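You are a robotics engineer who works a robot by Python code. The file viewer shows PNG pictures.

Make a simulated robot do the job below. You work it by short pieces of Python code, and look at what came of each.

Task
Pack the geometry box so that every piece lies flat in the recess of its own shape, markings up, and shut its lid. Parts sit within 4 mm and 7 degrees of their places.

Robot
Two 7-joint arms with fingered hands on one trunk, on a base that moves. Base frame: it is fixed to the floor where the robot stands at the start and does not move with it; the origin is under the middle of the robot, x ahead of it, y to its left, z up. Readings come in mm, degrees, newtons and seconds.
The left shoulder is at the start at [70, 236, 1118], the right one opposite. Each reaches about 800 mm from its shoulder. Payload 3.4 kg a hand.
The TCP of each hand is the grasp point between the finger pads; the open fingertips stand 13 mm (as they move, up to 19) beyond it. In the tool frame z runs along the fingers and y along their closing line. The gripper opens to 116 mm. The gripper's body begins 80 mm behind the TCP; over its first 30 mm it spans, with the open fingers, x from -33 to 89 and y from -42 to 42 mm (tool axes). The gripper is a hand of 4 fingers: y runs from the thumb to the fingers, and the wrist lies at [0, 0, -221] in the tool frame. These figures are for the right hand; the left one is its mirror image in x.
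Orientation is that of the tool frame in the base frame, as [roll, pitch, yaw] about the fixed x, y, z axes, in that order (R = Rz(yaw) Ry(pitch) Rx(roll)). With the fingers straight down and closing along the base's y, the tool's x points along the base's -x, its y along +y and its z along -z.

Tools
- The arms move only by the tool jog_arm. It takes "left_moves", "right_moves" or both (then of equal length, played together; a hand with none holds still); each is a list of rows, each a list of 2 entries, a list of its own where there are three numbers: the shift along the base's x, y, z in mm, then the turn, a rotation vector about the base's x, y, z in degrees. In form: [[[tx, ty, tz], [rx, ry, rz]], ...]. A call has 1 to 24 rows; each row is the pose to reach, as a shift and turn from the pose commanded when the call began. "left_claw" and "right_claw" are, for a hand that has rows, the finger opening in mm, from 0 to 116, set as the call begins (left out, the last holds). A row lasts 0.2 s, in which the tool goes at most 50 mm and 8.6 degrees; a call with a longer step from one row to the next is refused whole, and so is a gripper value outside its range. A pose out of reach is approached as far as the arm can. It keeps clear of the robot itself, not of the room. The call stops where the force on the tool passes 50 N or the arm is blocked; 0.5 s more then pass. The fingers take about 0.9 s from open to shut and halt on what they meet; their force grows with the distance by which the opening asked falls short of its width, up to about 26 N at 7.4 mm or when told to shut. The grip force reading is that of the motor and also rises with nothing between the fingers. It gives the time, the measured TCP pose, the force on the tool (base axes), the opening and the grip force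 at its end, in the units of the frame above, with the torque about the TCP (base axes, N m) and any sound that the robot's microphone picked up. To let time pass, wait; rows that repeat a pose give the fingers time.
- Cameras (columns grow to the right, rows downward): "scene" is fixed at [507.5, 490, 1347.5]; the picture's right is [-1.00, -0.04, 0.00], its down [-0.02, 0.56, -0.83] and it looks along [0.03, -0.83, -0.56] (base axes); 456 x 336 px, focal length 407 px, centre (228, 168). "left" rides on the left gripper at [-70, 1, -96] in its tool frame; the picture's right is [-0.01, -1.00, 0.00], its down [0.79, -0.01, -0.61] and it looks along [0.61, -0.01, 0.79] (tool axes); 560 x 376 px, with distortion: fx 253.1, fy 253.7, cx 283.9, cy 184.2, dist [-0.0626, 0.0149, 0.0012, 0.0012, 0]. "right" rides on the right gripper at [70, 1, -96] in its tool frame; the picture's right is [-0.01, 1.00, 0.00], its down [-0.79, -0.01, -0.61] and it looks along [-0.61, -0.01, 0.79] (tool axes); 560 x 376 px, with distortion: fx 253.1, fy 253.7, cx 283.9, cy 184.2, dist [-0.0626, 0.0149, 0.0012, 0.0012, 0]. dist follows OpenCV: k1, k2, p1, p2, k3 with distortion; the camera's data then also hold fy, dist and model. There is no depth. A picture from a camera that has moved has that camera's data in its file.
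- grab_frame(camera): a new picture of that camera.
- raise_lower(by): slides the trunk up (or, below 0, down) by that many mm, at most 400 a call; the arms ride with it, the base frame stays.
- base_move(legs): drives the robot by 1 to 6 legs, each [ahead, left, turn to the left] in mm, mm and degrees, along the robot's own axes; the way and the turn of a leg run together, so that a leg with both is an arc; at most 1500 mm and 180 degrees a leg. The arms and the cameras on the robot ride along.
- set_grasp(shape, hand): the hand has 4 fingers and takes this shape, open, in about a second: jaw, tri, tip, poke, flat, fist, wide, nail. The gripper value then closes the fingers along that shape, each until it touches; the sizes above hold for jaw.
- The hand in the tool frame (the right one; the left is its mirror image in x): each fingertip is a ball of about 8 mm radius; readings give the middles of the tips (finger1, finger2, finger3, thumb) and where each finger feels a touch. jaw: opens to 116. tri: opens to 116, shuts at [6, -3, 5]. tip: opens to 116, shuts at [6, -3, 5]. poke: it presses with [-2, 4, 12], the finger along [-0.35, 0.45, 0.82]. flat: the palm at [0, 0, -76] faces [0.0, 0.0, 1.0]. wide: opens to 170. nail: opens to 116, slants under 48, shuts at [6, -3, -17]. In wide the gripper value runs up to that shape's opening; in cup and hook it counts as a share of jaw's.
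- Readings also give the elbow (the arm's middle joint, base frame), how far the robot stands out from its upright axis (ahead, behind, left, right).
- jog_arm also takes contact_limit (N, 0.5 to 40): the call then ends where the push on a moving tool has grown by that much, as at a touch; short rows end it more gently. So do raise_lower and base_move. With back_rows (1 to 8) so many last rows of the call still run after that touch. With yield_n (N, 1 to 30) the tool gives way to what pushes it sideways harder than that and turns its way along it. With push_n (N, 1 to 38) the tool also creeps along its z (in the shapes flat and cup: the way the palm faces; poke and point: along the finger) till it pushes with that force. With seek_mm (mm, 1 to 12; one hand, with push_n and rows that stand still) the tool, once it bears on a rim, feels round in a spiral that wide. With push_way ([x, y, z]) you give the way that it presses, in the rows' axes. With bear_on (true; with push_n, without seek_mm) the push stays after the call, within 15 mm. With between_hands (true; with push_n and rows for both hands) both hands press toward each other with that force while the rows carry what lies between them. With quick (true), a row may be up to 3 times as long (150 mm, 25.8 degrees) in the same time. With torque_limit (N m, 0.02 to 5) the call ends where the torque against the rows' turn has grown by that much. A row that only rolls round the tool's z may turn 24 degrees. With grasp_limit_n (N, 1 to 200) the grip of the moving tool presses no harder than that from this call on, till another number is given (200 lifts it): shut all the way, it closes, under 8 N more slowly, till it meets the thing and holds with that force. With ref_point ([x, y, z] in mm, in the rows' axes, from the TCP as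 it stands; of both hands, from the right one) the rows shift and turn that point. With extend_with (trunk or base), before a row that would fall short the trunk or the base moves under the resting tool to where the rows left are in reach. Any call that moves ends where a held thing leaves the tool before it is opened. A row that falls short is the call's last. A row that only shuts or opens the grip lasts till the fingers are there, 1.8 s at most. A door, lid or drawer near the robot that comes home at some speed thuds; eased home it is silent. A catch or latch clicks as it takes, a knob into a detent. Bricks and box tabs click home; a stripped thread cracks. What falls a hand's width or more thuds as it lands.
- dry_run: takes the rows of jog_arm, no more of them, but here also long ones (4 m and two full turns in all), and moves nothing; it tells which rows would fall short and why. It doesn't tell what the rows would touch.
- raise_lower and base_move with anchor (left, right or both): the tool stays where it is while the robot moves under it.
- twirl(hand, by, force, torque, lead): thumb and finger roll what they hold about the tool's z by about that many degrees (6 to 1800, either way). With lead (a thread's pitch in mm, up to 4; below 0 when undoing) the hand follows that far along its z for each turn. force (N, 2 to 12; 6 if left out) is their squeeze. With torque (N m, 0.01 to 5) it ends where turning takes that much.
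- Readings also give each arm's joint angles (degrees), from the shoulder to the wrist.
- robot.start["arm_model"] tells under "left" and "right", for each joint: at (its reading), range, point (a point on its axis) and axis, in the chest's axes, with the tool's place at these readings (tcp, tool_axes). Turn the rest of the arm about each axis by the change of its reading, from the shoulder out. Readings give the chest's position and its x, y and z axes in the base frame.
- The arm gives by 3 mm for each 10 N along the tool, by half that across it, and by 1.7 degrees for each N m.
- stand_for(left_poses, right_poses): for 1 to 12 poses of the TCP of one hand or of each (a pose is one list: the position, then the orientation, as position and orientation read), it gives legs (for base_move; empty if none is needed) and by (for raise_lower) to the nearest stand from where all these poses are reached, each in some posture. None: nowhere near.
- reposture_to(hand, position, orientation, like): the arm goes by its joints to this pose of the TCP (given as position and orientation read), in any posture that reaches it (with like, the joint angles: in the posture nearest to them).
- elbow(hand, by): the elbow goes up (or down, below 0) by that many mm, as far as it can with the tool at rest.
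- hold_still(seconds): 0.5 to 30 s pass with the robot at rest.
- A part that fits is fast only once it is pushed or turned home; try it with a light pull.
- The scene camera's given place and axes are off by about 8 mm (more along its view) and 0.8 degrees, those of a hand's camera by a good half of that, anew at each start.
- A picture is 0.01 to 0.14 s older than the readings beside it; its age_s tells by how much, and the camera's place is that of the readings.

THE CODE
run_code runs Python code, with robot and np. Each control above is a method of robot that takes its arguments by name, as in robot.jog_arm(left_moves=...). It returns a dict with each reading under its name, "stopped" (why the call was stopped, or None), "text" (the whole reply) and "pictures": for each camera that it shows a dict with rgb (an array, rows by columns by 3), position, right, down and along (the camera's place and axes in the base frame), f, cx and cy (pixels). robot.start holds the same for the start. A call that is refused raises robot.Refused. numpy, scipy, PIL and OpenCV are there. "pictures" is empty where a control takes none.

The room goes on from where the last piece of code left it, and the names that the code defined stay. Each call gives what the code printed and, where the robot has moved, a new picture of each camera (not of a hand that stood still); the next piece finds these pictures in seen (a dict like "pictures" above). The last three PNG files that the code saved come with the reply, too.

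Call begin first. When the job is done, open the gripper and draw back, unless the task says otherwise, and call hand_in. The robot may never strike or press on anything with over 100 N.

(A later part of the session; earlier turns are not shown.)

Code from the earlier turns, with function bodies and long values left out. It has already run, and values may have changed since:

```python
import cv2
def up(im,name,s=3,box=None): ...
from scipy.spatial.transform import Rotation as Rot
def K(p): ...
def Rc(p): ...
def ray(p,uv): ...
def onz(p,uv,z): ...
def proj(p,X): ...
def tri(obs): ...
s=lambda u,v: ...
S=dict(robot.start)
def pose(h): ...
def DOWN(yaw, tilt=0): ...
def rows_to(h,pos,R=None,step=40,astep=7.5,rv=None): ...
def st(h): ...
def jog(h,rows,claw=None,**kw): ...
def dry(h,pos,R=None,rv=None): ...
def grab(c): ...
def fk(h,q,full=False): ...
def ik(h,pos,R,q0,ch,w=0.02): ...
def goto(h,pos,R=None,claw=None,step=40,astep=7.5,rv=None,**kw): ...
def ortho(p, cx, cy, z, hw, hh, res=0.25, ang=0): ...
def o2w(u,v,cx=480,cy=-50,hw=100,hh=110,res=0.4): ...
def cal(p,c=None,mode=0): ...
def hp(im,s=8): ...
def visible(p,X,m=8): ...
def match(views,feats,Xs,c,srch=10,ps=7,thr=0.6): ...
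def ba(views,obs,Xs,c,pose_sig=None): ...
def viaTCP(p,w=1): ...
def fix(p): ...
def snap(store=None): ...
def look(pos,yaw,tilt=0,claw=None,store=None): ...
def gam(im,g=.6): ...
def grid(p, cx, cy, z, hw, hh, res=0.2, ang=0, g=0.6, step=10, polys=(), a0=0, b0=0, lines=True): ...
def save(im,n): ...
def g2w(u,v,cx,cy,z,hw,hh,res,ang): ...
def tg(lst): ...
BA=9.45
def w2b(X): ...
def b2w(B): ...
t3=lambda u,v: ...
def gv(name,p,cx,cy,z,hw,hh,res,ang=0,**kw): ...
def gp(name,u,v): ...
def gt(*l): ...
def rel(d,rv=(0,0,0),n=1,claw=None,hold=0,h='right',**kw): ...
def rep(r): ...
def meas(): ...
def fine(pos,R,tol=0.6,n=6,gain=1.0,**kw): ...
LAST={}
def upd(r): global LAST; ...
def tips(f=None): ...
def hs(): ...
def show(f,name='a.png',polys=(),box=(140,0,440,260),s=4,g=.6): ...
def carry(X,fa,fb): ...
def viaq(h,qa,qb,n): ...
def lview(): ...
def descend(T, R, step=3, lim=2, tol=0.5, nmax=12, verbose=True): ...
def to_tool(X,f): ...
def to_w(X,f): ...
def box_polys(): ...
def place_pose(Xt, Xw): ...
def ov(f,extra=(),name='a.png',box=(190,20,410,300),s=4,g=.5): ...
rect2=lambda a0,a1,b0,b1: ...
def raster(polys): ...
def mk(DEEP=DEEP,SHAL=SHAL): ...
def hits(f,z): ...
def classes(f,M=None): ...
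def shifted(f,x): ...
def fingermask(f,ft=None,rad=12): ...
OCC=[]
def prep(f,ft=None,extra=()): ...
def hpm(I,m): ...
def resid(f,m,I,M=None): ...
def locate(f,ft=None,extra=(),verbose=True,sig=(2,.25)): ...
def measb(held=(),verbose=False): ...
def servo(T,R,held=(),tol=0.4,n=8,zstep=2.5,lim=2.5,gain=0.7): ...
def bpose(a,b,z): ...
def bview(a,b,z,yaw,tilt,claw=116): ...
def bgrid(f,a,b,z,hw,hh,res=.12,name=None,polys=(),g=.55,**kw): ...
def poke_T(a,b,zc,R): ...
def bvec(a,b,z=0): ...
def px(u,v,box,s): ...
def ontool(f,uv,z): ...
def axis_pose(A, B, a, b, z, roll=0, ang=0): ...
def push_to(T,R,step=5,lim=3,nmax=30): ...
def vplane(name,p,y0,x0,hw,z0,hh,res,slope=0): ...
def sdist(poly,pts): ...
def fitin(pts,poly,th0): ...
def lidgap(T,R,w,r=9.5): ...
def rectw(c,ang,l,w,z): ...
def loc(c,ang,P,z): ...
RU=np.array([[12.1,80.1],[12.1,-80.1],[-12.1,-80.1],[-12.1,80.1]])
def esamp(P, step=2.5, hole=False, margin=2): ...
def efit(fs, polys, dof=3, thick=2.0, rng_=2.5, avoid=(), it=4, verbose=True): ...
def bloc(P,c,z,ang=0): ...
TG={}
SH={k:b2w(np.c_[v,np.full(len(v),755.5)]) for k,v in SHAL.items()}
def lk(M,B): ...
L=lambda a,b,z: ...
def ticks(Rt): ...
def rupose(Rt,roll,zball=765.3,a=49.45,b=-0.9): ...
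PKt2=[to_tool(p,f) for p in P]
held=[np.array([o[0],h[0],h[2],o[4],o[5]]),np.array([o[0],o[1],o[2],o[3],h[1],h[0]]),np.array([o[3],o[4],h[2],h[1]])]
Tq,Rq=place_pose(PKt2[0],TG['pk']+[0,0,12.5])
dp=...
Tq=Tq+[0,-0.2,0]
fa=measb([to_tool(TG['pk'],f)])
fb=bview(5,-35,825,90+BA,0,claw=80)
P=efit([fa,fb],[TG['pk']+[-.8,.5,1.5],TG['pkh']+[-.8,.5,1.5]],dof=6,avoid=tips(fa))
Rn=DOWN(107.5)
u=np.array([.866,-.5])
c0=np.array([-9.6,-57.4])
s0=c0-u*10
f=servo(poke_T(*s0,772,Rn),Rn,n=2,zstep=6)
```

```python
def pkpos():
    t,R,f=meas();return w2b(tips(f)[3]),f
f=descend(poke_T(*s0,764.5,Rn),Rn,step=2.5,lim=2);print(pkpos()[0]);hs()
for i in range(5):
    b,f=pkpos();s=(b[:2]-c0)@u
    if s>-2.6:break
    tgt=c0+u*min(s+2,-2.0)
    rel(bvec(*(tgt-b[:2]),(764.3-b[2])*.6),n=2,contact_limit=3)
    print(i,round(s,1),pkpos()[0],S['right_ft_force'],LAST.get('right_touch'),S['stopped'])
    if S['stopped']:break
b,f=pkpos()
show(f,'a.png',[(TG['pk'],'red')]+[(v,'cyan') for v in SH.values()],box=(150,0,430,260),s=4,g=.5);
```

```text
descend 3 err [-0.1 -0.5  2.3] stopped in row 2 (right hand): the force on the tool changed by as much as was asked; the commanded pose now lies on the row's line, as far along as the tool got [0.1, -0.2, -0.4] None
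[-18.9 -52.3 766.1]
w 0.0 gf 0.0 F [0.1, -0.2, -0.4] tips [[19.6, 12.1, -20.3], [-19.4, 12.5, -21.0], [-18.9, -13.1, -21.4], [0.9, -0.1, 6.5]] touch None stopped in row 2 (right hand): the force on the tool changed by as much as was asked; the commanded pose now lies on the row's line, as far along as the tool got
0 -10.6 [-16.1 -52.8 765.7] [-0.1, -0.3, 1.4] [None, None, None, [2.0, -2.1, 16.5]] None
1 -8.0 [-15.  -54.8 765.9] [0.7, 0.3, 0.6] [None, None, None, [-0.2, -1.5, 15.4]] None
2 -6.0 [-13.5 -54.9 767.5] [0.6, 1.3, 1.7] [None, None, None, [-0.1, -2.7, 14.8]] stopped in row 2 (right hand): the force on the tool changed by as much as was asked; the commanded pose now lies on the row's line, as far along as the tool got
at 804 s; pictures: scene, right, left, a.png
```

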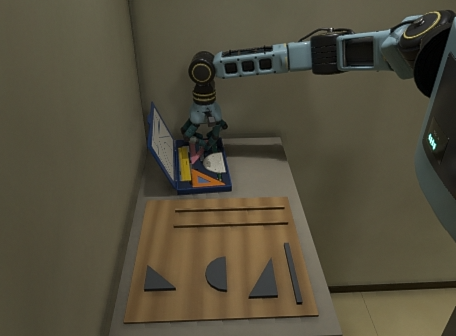

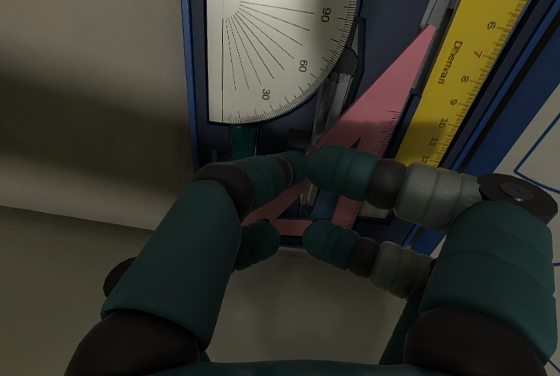

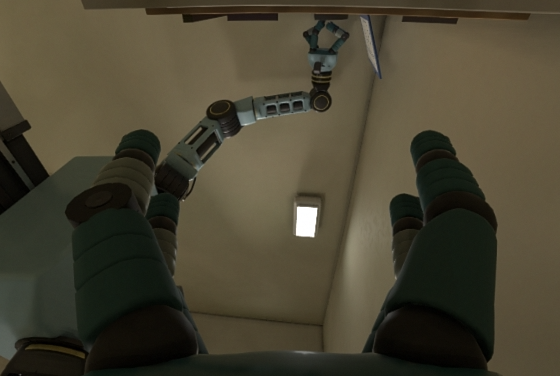

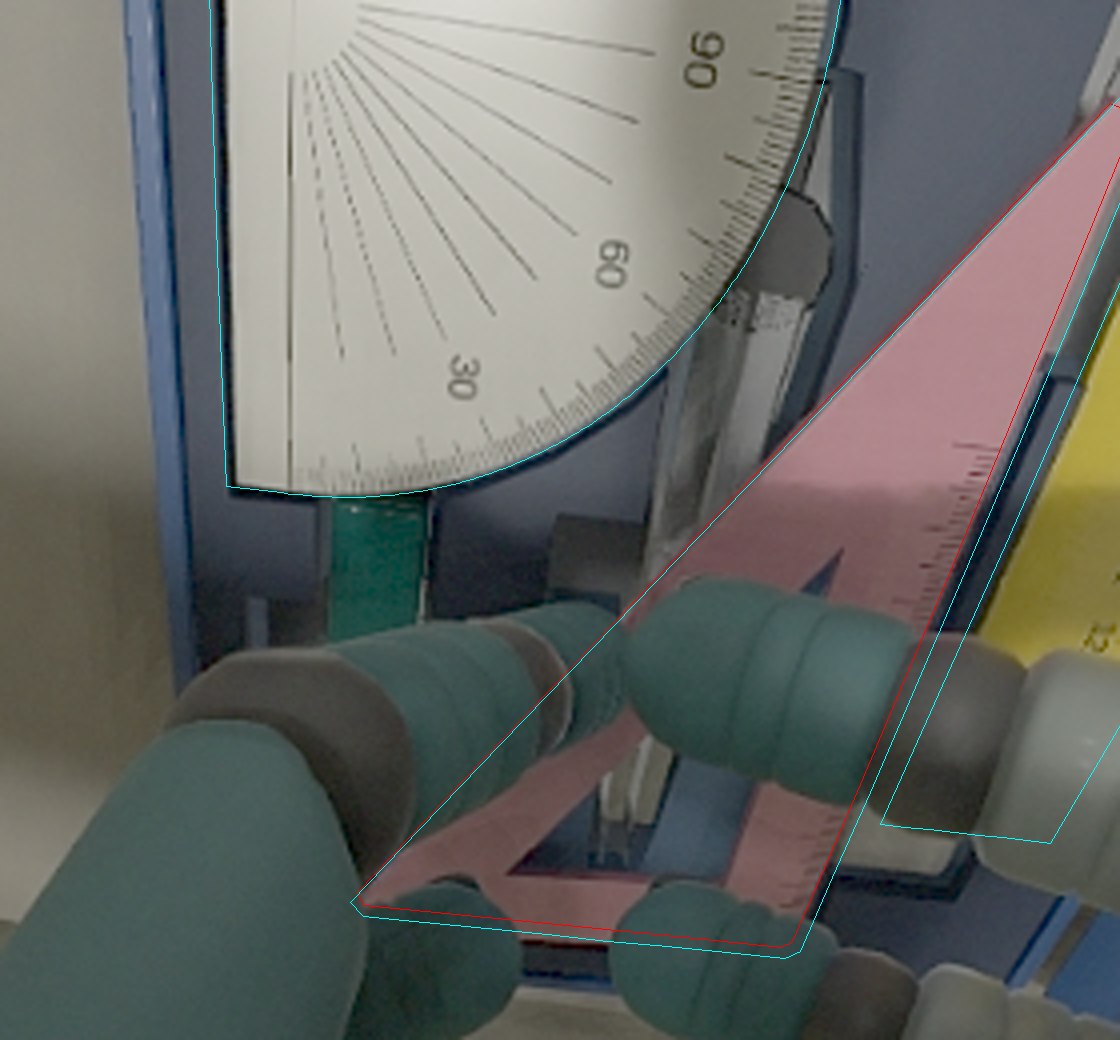

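```python
hs()
c1=np.array([-14.8,-66.3]);off=np.array([0.5,-0.3])
s1=c1-u*3.5+off
rel([0,0,4],n=2)
f=fine(poke_T(*s1,771,Rn),Rn,gain=.7,tol=.7,n=3);print(pkpos()[0])
for i in range(8):
    b,f=pkpos()
    rel(bvec(*((s1-b[:2])*.5),-1.2),n=2,contact_limit=3)
    print(i,pkpos()[0],S['right_ft_force'],LAST.get('right_touch'),bool(S['stopped']))
    if LAST.get('right_touch'):break
for i in range(5):
    rel(bvec(*(u*1.5),-0.2),n=2,hold=1)
    b,f=pkpos();print('push',round((b[:2]-c1-off)@u,1),b,S['right_ft_force'],LAST.get('right_touch'))
    if np.linalg.norm(S['right_ft_force'])>4.5 or (b[:2]-c1-off)@u>2.8:break
show(f,'a.png',[(TG['pk'],'red')]+[(v,'cyan') for v in SH.values()],box=(150,0,450,260),s=4,g=.5);
```

```text
w 0.0 gf 0.0 F [0.6, 1.3, 1.7] tips [[19.6, 12.1, -20.3], [-19.4, 12.5, -21.0], [-18.9, -13.1, -21.4], [0.9, 1.3, 4.8]] touch [None, None, None, [-0.1, -2.7, 14.8]] stopped in row 2 (right hand): the force on the tool changed by as much as was asked; the commanded pose now lies on the row's line, as far along as the tool got
fine 3 err [ 1.4 -1.4 -1.5] [ 0.2 -0.2  0.1] F [0.9, -0.7, 0.5] 
[-16.4 -66.1 769.2]
0 [-17.6 -65.3 769.7] [-0.4, 0.1, 0.2] None False
1 [-16.9 -64.2 768.3] [0.3, 1.2, -0.7] None False
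2 [-17.  -64.1 767.1] [-0.1, -0.6, -0.8] None False
3 [-17.3 -64.7 766.5] [0.1, -0.4, 0.9] [None, None, None, [1.8, -1.7, 15.8]] False
push -3.4 [-17.3 -64.9 766.5] [-0.2, 0.8, 1.0] [None, None, None, [1.7, -2.1, 15.9]]
push -2.0 [-15.7 -65.1 766.6] [-0.5, 0.2, 1.9] [None, None, None, [1.5, -2.8, 15.2]]
push -1.4 [-15.3 -65.6 766.6] [-0.8, 0.2, 3.1] [None, None, None, [2.5, -1.3, 16.3]]
push 0.1 [-14.  -66.4 767.1] [-1.2, -0.7, 2.5] [None, None, None, [1.3, -2.5, 15.9]]
push 4.3 [-10.9 -69.4 764.8] [-0.4, -0.3, 0.1] [None, None, None, [1.3, -2.2, 16.2]]
at 813 s; pictures: scene, right, left, a.png
```

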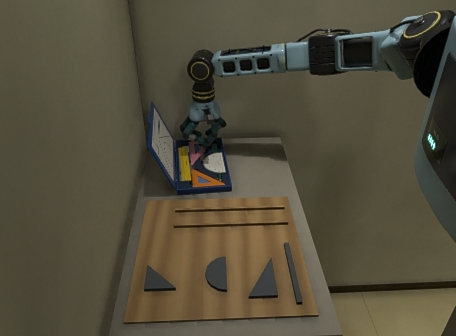

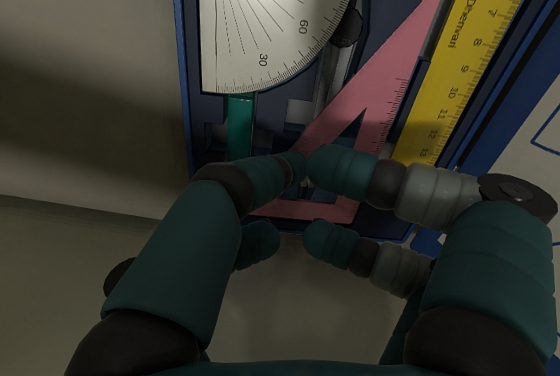

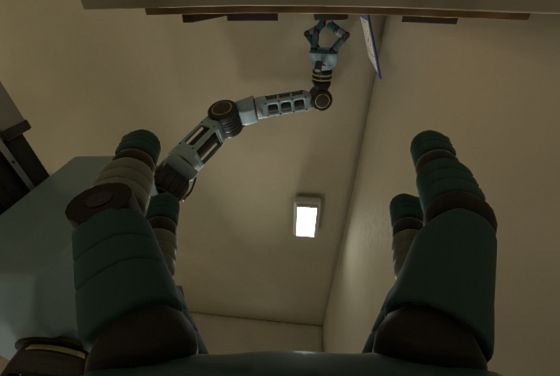

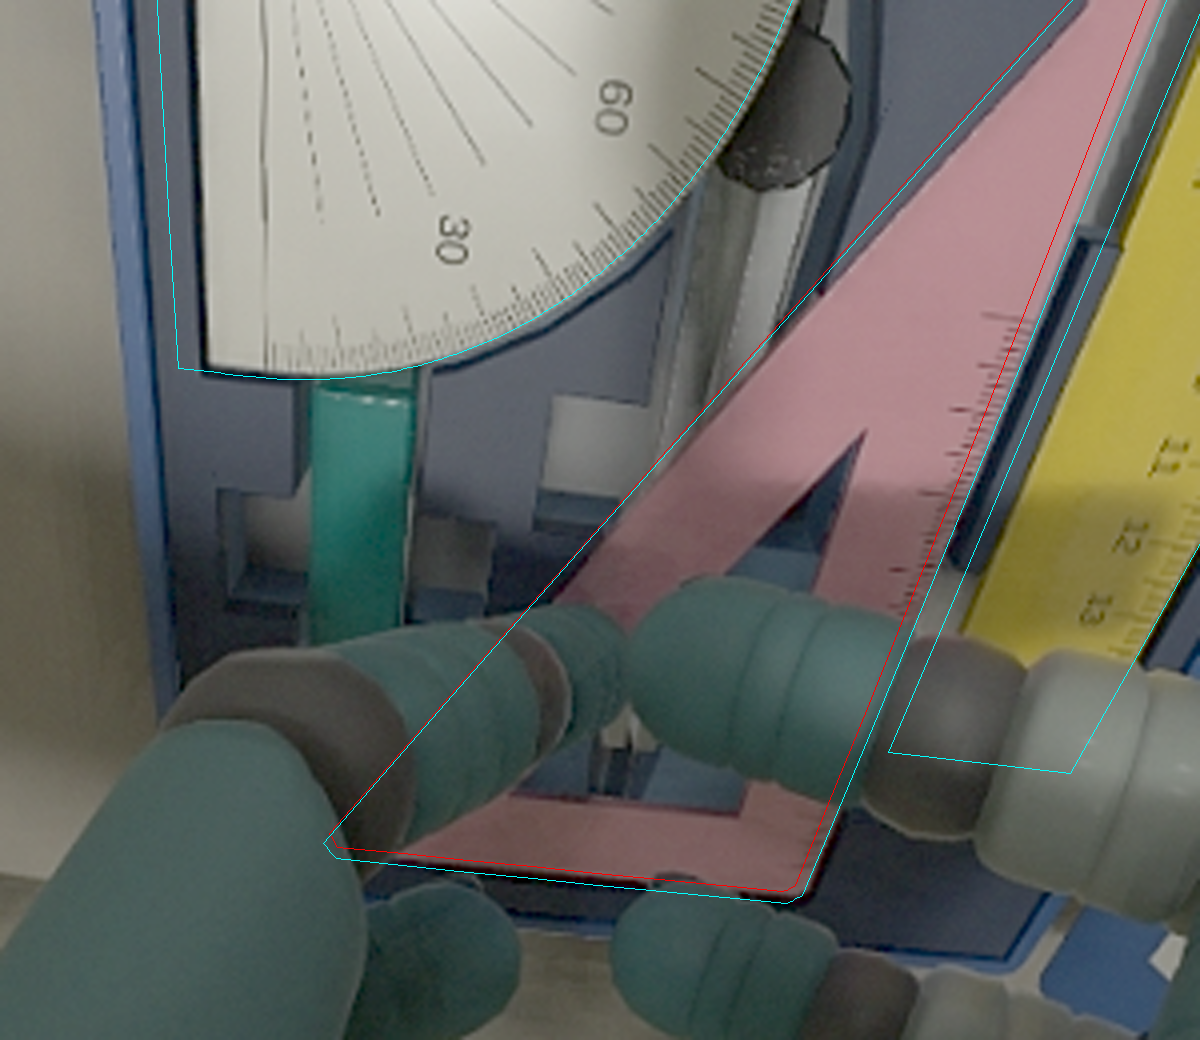

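```python
rel([0,0,50],n=4)
upd(robot.set_grasp(shape='jaw',hand='right'))
CV=[]
goto('right',bpose(-10,-20,850),DOWN(140,0),claw=60)
for a,b,z,yaw,tilt in[(15,-50,825,189.5,-10),(15,45,825,189.5,-10),(-5,60,835,130,-5),(-10,-30,835,80,-5)]:
    goto('right',bpose(a,b,z),DOWN(yaw,tilt),116 if yaw>180 else 90);upd(robot.hold_still(seconds=0.5));CV.append(measb([],True));CV[-1]['ft']=S['right_fingertips']
save(np.vstack([np.hstack([gam(CV[0]['rgb']),gam(CV[1]['rgb'])]),np.hstack([gam(CV[2]['rgb']),gam(CV[3]['rgb'])])]),'a.png')
pl=[(TG[k],'red') for k in('pr','or','orh','pk','pkh','ru')]
save(np.vstack([bgrid(p,5,0,754.3,125,70,res=.2,polys=pl) for p in CV[:2]]),'b.png')
save(np.vstack([bgrid(p,5,0,754.3,125,70,res=.2,polys=pl) for p in CV[2:]]),'c.png')
```

```text
locate [-0.5 -0.5 -0.6 -0.  -0.   0.2] rms 0.116 n 9635
locate [-0.6 -0.2 -0.3 -0.1  0.   0.2] rms 0.115 n 10925
locate [-1.3  0.4  0.1 -0.   0.   0. ] rms 0.081 n 7443
locate [-0.2  0.4 -0.1  0.  -0.   0. ] rms 0.122 n 5013
at 826 s; pictures: scene, right, left, a.png, b.png, c.png
```

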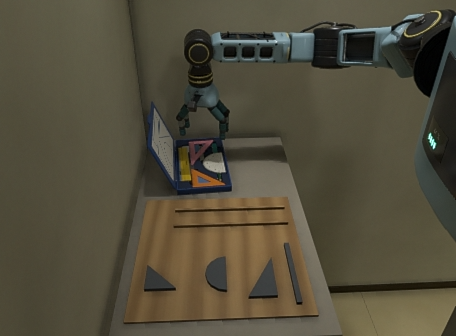

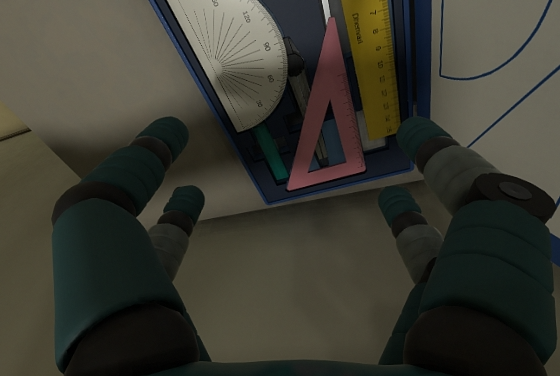

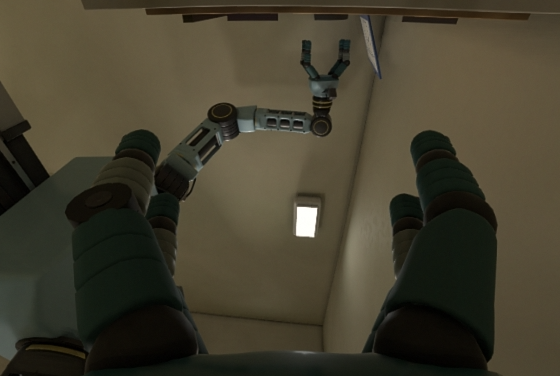

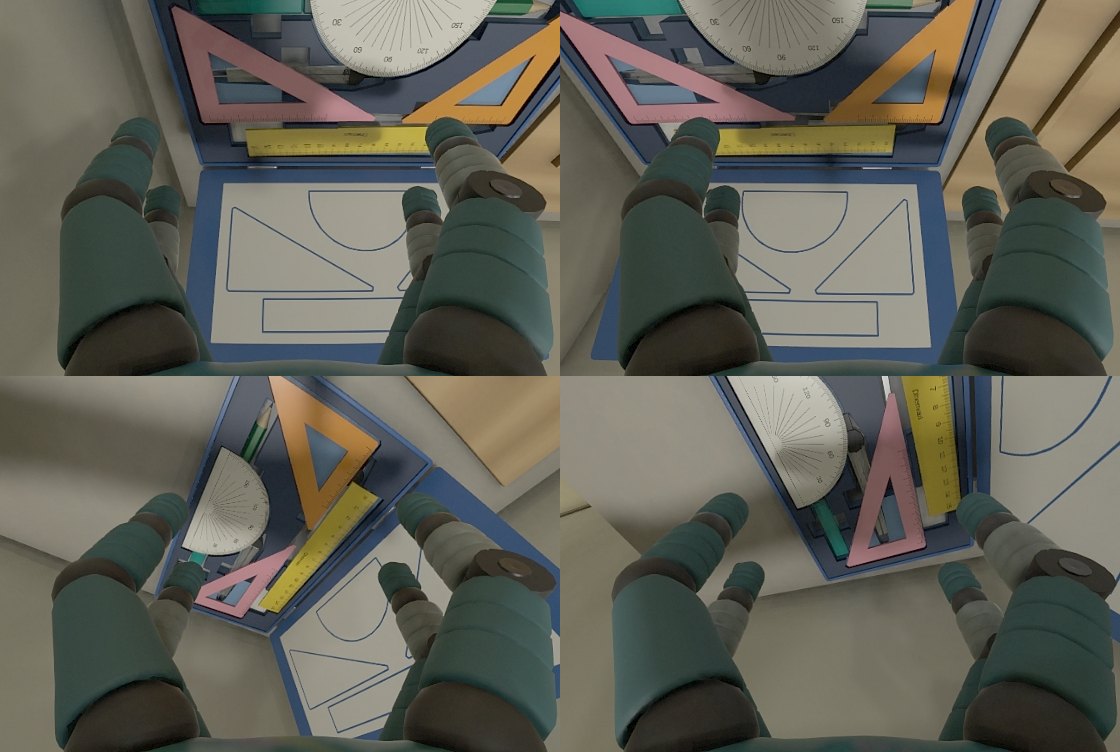

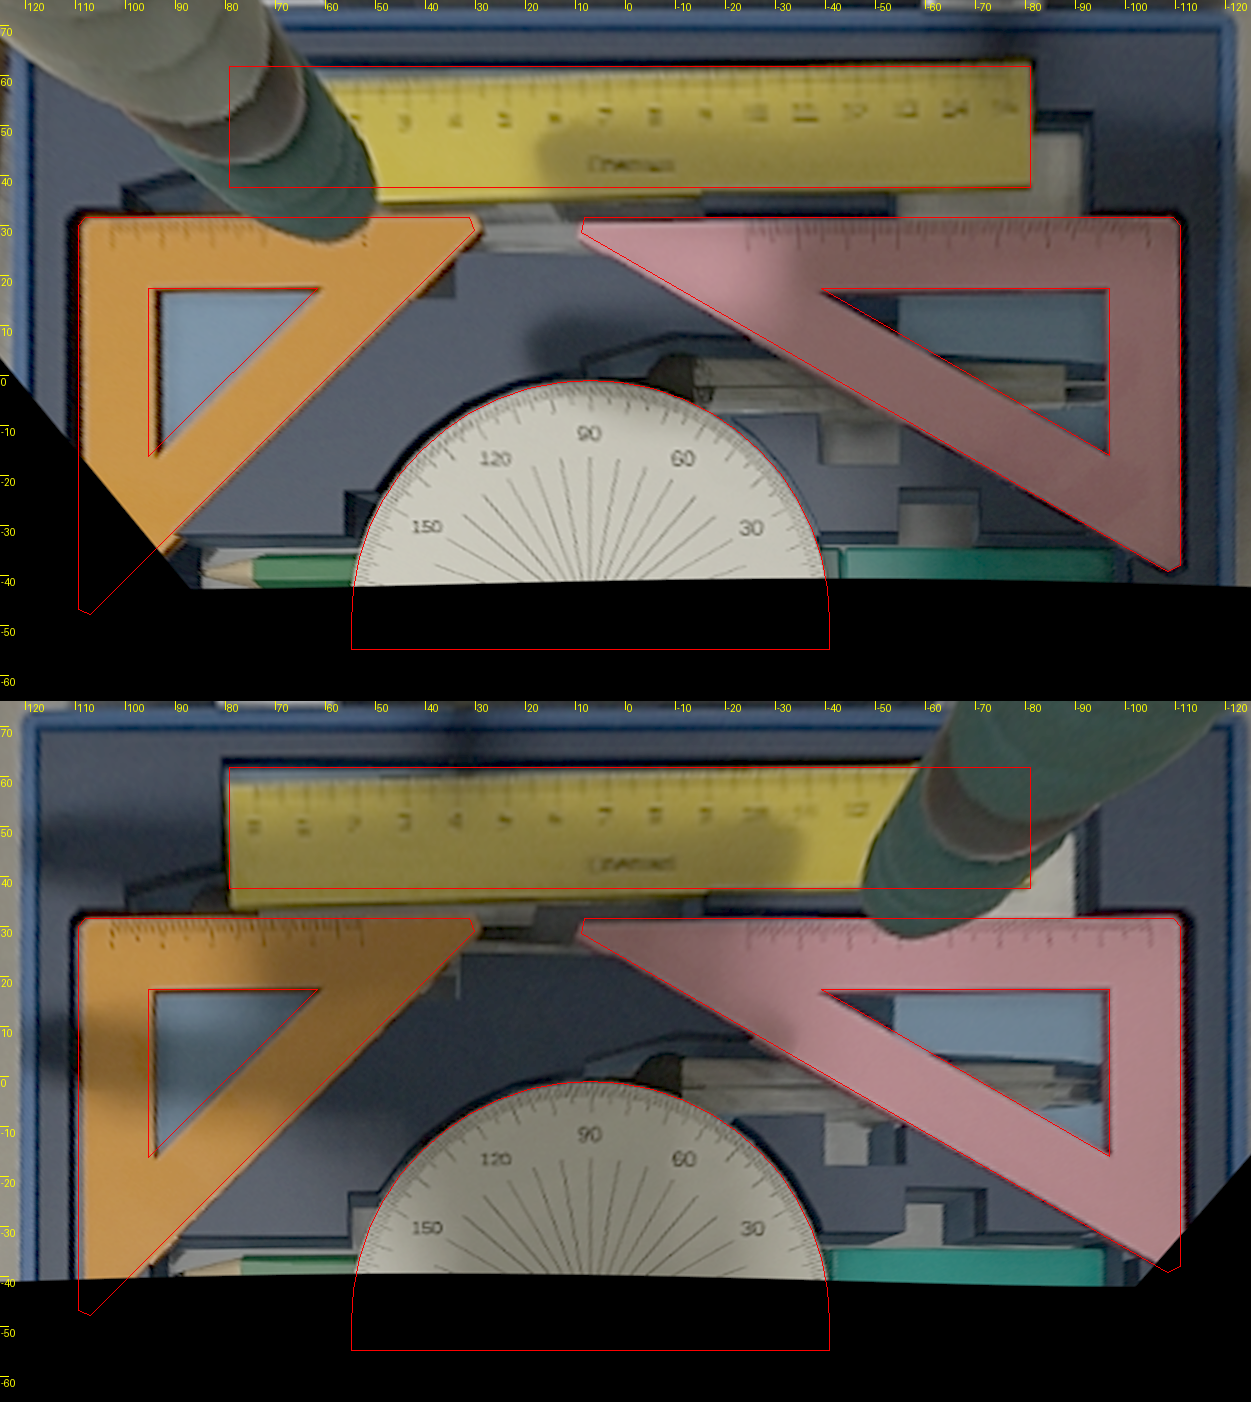

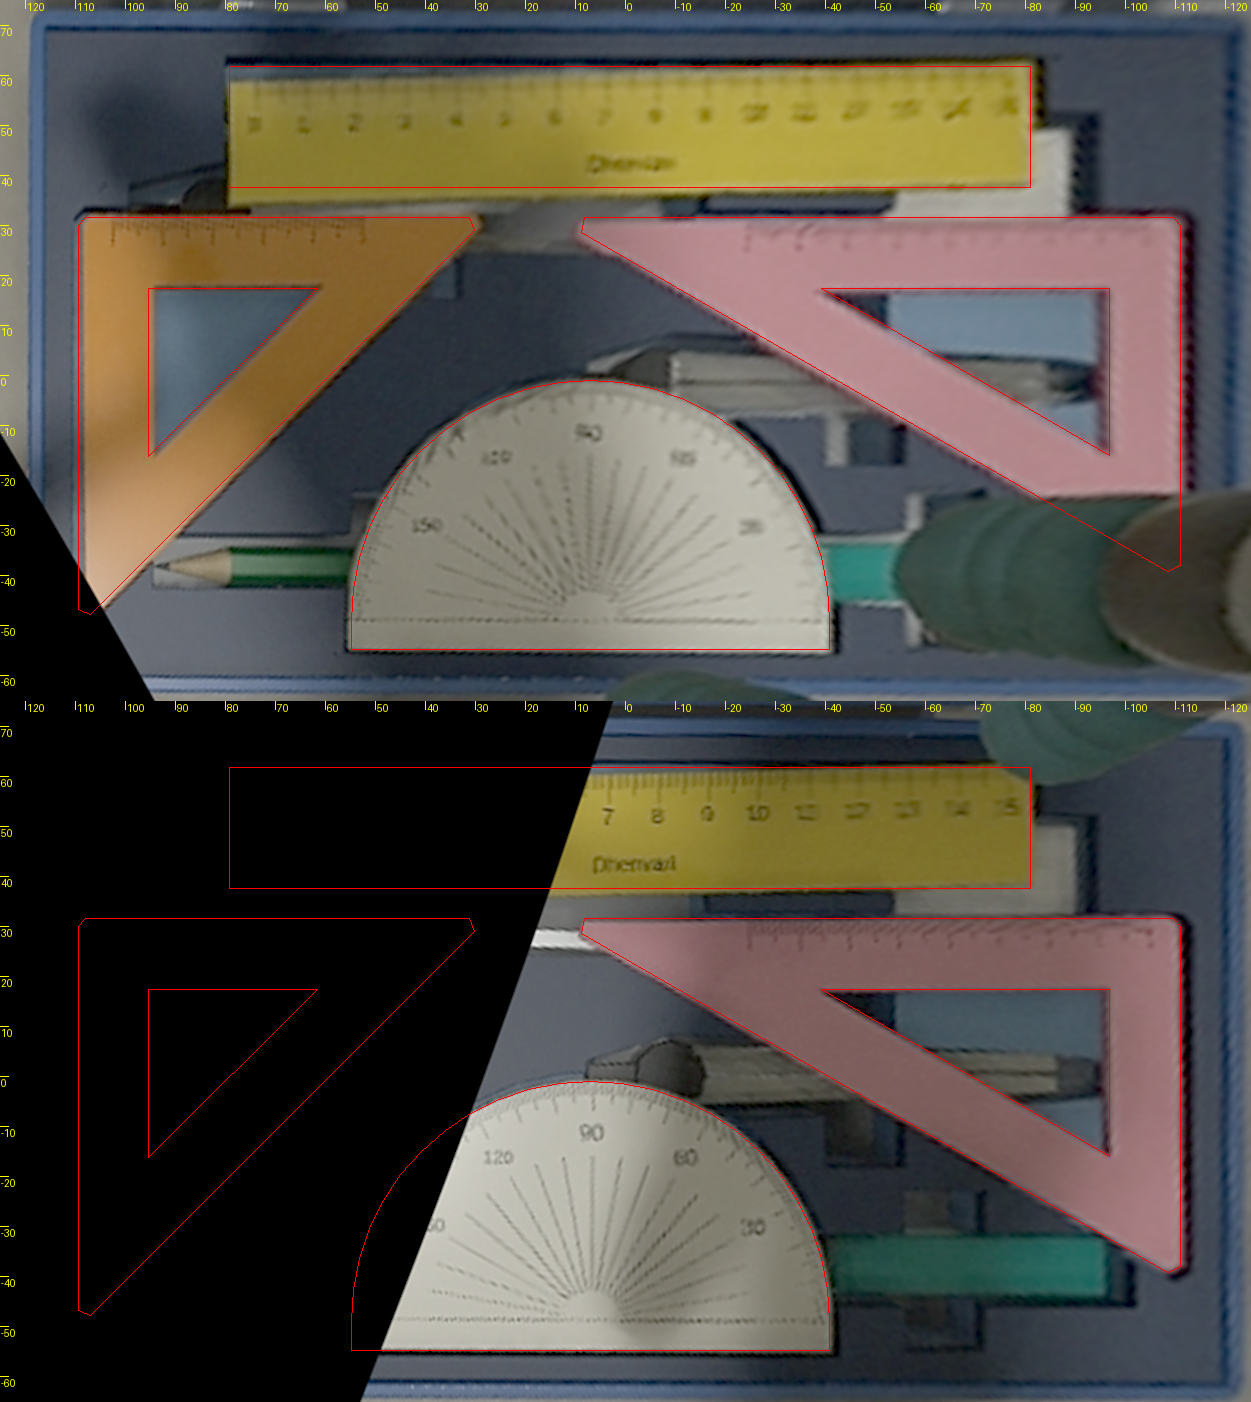

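```python
def fit6(keys,init,views):
    P=efit(views,init,dof=6,verbose=False);print(keys[0],np.round(w2b(P[0])-w2b(TG[keys[0]]),1)[::max(1,len(P[0])//5)].tolist());return P
for ks in(['pr'],['or','orh'],['pk','pkh']):fit6(ks,[TG[k] for k in ks],CV)
Pr=fit6(['ru'],[bloc(RU,(48.5,-0.9),754.3,1.6)],CV)
Rd=Rot.from_rotvec(bvec(1,0)*-4,degrees=True)*DOWN(189.45,5)
tp=np.array([-19,38,5.]);print(w2b(bpose(0,0,0)+Rd.apply([[19,38,5],[-19,38,5],[-19,-38,5],[19,-38,5]])))
Td=lambda a,b,z:bpose(a,b,z)-Rd.apply(tp)
goto('right',bpose(0,10,830),DOWN(150),claw=60)
goto('right',Td(48,63,800),Rd,claw=60)
goto('right',Td(50,63,773),Rd,step=15)
f=fine(Td(50,63,768),Rd,gain=.7,tol=.8,n=3,contact_limit=3);print(w2b(tips(f)));hs()
```

```text
pr [[-0.3, 0.4, 0.2], [-0.3, 0.3, 0.9], [-0.2, 0.3, 1.2], [-0.1, 0.3, 1.1], [-0.0, 0.3, 0.5], [0.0, 0.4, -0.2]]
or [[-0.2, -1.0, 2.0], [-0.2, -1.0, 2.0], [-0.1, -0.9, -1.1], [-0.1, -0.9, -1.1], [-0.2, -1.0, 1.0], [-0.2, -1.0, 1.1]]
pk [[-0.1, 0.7, 1.2], [-0.1, 0.7, 1.2], [-0.1, 0.5, 1.9], [-0.1, 0.5, 1.8], [-0.3, 0.7, 0.0], [-0.3, 0.7, -0.0]]
ru [[-3.5, 0.8, 1.7], [0.7, 0.8, 1.4], [0.7, 0.2, 0.4], [-3.4, 0.1, 0.7]]
[[-19.4  37.7  -6. ]
 [ 18.5  37.4  -9.3]
 [ 18.5 -38.4  -4. ]
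 [-19.4 -38.1  -0.7]]
fine 3 err [ 1.   0.3 -0.1] [-0.  -0.1  0.1] F [0.0, -0.2, 0.0] 
[[ 13.1  63.7 771.6]
 [ 50.6  62.7 768.2]
 [ 51.4 -13.  773.3]
 [ 13.2 -12.8 777.9]]
w 59.4 gf 0.0 F [0.0, -0.2, 0.0] tips [[19.1, 38.3, 4.6], [-18.6, 37.5, 4.8], [-19.3, -38.4, 5.0], [19.2, -38.4, 3.7]] touch None None
at 833 s; pictures: scene, right
```

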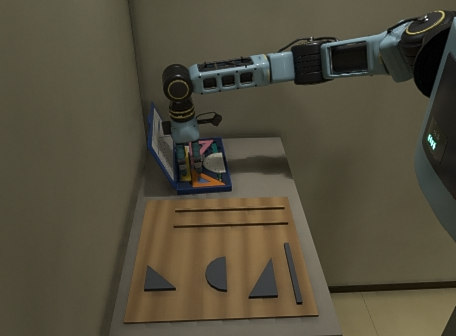

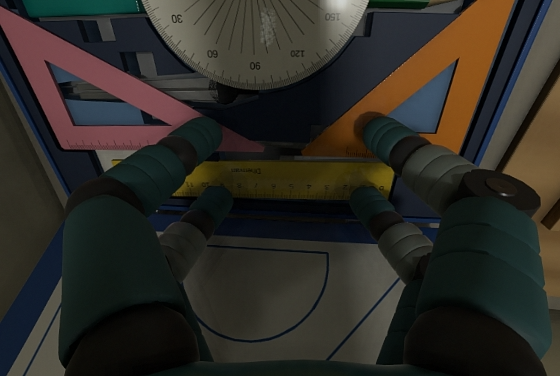

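```python
def tb(i=1):
    t,R,f=meas();return w2b(tips(f)[i]),f
for i in range(9):
    rel([0,0,-1.2 if i<3 else -0.8],n=1,hold=1)
    print(i,tb()[0],S['right_ft_force'],LAST.get('right_touch'))
    if LAST.get('right_touch'):break
rel([0,0,-0.5],n=1,hold=1);b0,f=tb();print(b0,S['right_ft_force'],LAST.get('right_touch'))
for i in range(5):
    rel(bvec(1.0,0,0),n=1,hold=1);b,f=tb();print('drag',b-b0,S['right_ft_force'],LAST.get('right_touch'))
    if b[0]-b0[0]>2.6 or np.linalg.norm(S['right_ft_force'])>4.5:break
rel(bvec(-1,0,12),n=2);rel(bvec(-20,0,30),n=3)
f=bview(15,45,825,189.5,-10)
save(bgrid(f,45,0,754.3,95,28,res=.14,polys=[(TG['ru'],'red')]),'a.png')
```

```text
0 [ 49.3  61.5 766.7] [-0.1, 0.2, 0.0] None
1 [ 51.1  62.1 765.9] [-0.6, -0.6, 0.9] None
2 [ 50.7  62.4 765.2] [0.4, 0.0, 0.0] None
3 [ 50.4  61.2 764.5] [-0.2, -0.5, 0.6] None
4 [ 49.2  62.  764. ] [0.1, -1.2, 0.3] None
5 [ 50.4  62.5 762.9] [-1.0, 0.6, 1.6] [None, [-23.3, 41.7, 13.1], None, None]
[ 50.6  62.7 762.7] [0.2, -0.1, 2.7] [None, [-22.7, 41.2, 13.6], None, None]
drag [ 1.1 -1.1  0.6] [-0.4, 0.2, 5.0] [None, [-22.8, 42.1, 13.7], None, None]
at 841 s; pictures: scene, right, left, a.png
```

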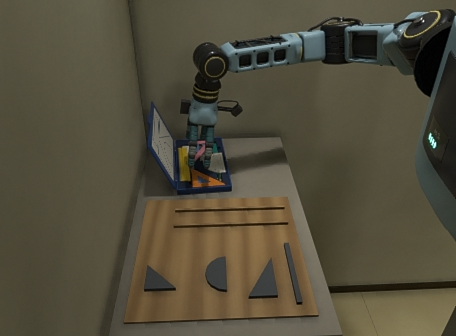

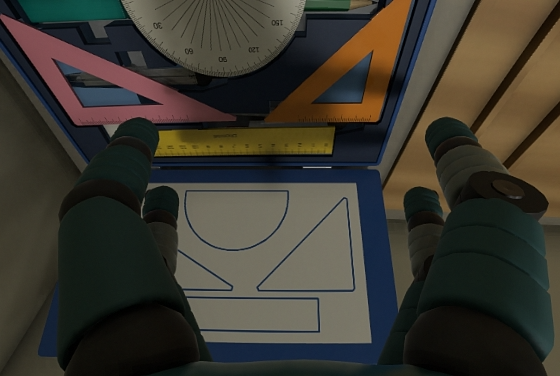

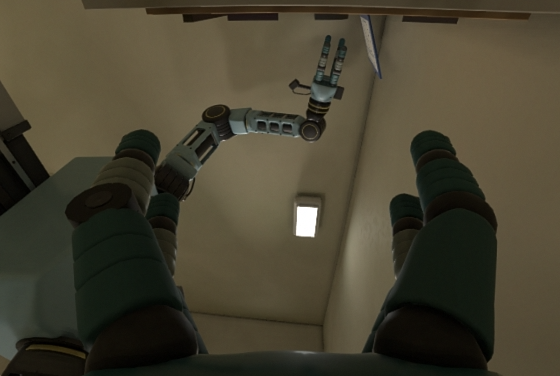

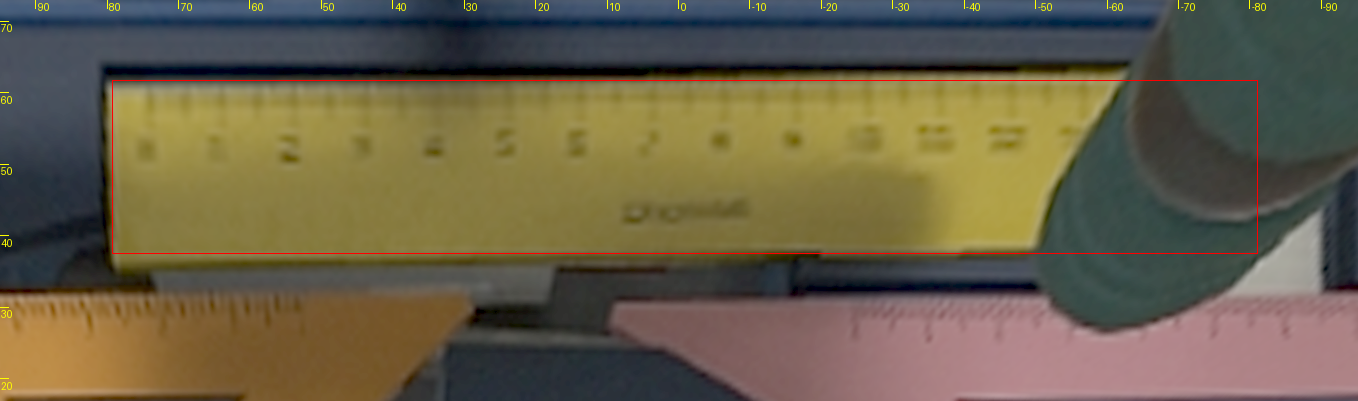

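```python
CV2=[f]
for a,b,z,yaw,tilt in[(0,45,825,189.5,-10),(0,-45,825,189.5,-10),(20,-45,825,189.5,-10)]:
    goto('right',bpose(a,b,z),DOWN(yaw,tilt),116);upd(robot.hold_still(seconds=0.5));CV2.append(measb([]))
def sweep(p,q,a,b,h=6):
    c=bpose(a,b,0);zs=np.arange(750,760,.2);sc=[]
    for z in zs:
        A,B=[ortho(k,c[0],c[1],z,h,h,.25,BA).astype(np.float32).mean(2) for k in(p,q)]
        A,B=[np.log(x+5)-cv2.GaussianBlur(np.log(x+5),(0,0),8) for x in(A,B)]
        sc.append(np.corrcoef(A.ravel(),B.ravel())[0,1])
    return round(zs[np.argmax(sc)],1),round(max(sc),2)
for n,(a,b) in dict(pr1=(-42,45),pr2=(-42,-32),pr3=(-11,7),or1=(26,98),or2=(26,56),pk1=(26,-28),pk2=(26,-100),ru0=(52,68),ru7=(50,0),ru14=(52,-68)).items():
    print(n,sweep(CV2[1],CV2[2],a,b,5),sweep(CV2[0],CV2[3],a,b,5))
save(np.vstack([bgrid(p,5,0,754.3,125,70,res=.2,polys=pl) for p in CV2[1:3]]),'a.png')
```

```text
numpy/lib/_function_base_impl.py:3065: RuntimeWarning: invalid value encountered in divide
  c /= stddev[:, None]
numpy/lib/_function_base_impl.py:3066: RuntimeWarning: invalid value encountered in divide
  c /= stddev[None, :]
pr1 (np.float64(755.0), np.float64(0.52)) (np.float64(750.0), np.float64(nan))
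pr2 (np.float64(755.2), np.float64(0.59)) (np.float64(750.0), np.float64(nan))
pr3 (np.float64(754.8), np.float64(0.77)) (np.float64(754.6), np.float64(0.82))
or1 (np.float64(759.4), np.float64(0.79)) (np.float64(756.4), np.float64(0.96))
or2 (np.float64(755.4), np.float64(0.1)) (np.float64(753.8), np.float64(0.58))
pk1 (np.float64(756.2), np.float64(0.96)) (np.float64(756.0), np.float64(0.94))
pk2 (np.float64(756.2), np.float64(0.97)) (np.float64(756.2), np.float64(0.94))
ru0 (np.float64(759.8), np.float64(0.79)) (np.float64(759.0), np.float64(0.21))
ru7 (np.float64(755.0), np.float64(0.67)) (np.float64(755.0), np.float64(0.66))
ru14 (np.float64(754.6), np.float64(0.26)) (np.float64(755.4), np.float64(0.11))
at 845 s; pictures: scene, right, a.png
```

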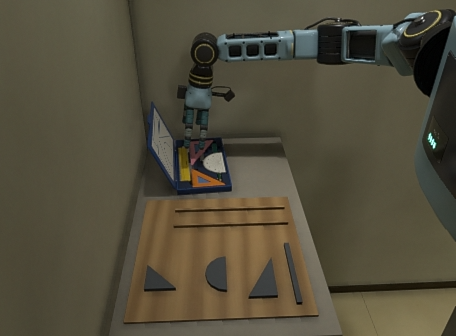

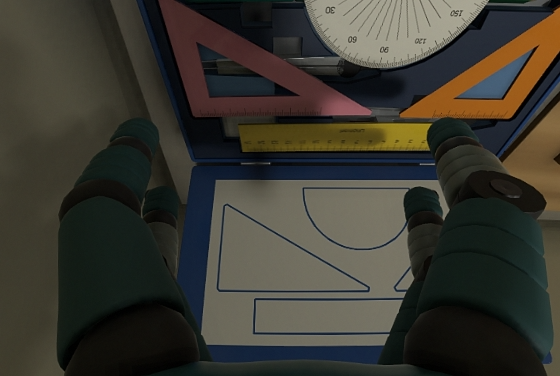

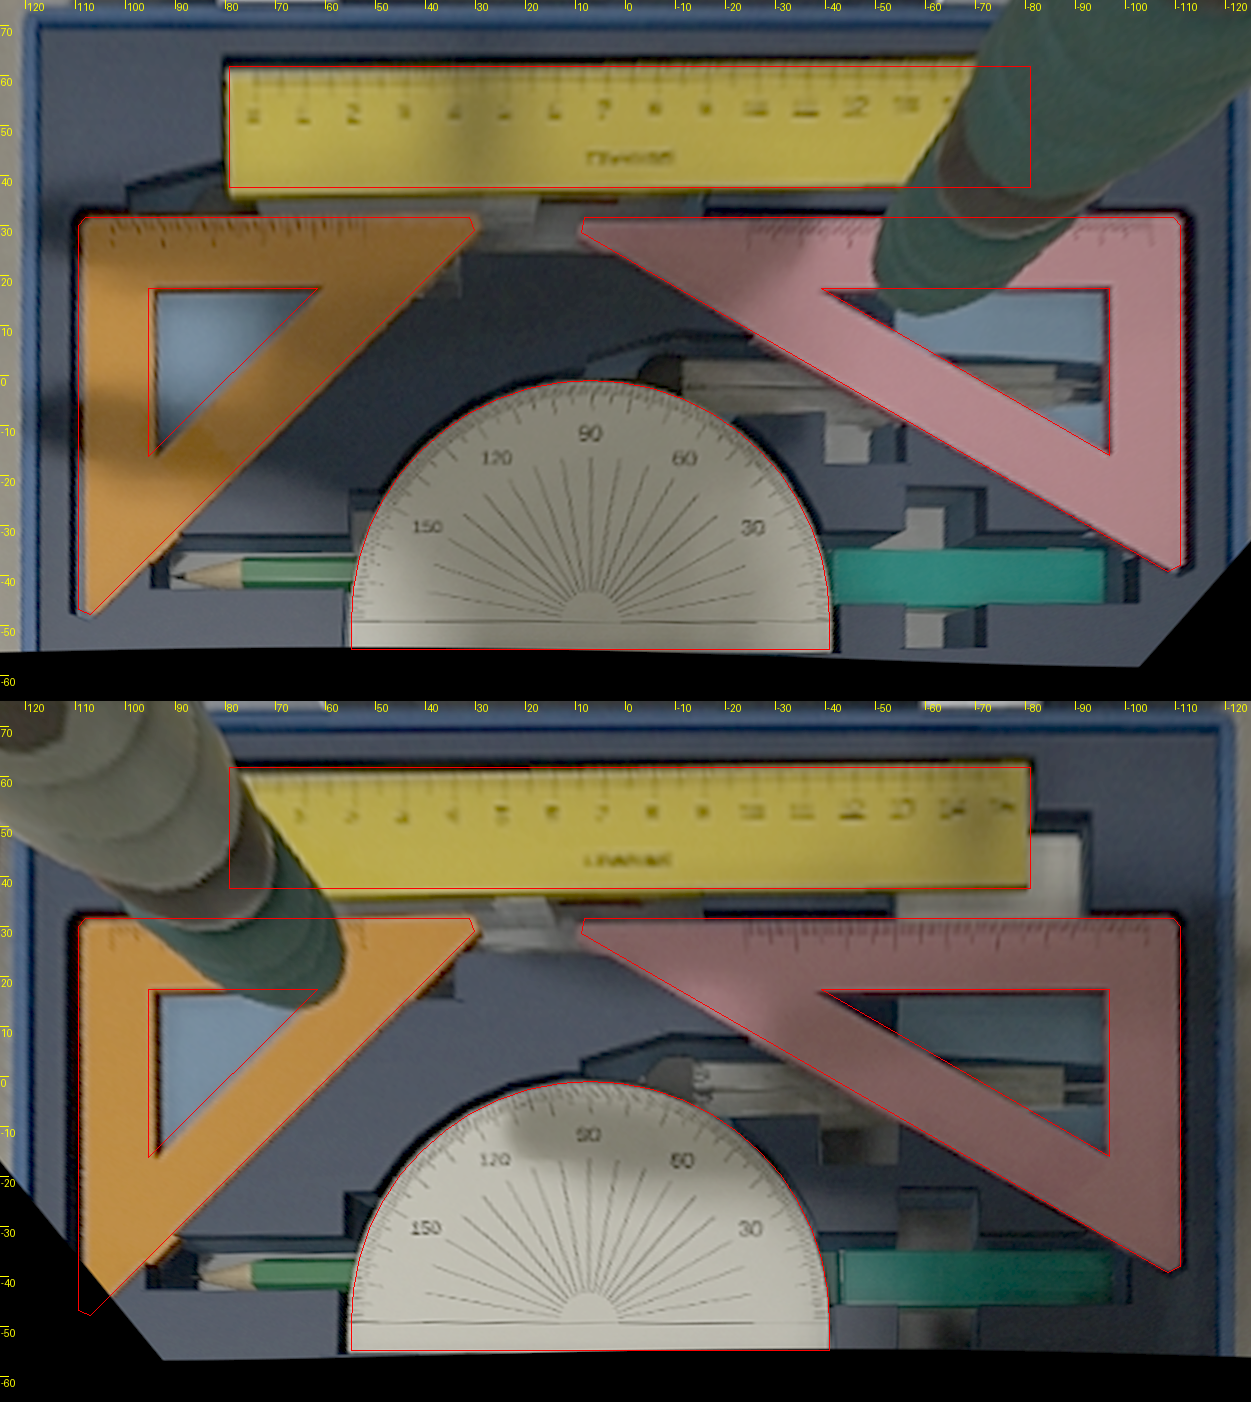

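```python
goto('right',bpose(-30,-40,830),DOWN(165,10),116)
goto('right',bpose(-25,-55,800),DOWN(160,20),116,step=20);upd(robot.hold_still(seconds=0.5));g1=measb([]);print(w2b(g1['position']),w2b(tips(g1)))
save(bgrid(g1,-3,-55,755,66,42,res=.1),'a.png')
goto('right',bpose(-30,0,830),DOWN(195,10),116)
goto('right',bpose(-25,55,800),DOWN(225,20),116,step=20);upd(robot.hold_still(seconds=0.5));g2=measb([]);print(w2b(g2['position']))
save(bgrid(g2,-5,65,755,55,50,res=.1),'b.png')
```

```text
[-52.  -39.2 909.2] [[  -9.    14.6  802.1]
 [  22.4   -3.4  788.5]
 [ -43.2 -118.9  787.9]
 [ -74.3 -100.2  801.8]]
[-46.1  34.6 909.2]
at 852 s; pictures: scene, right, left, a.png, b.png
```

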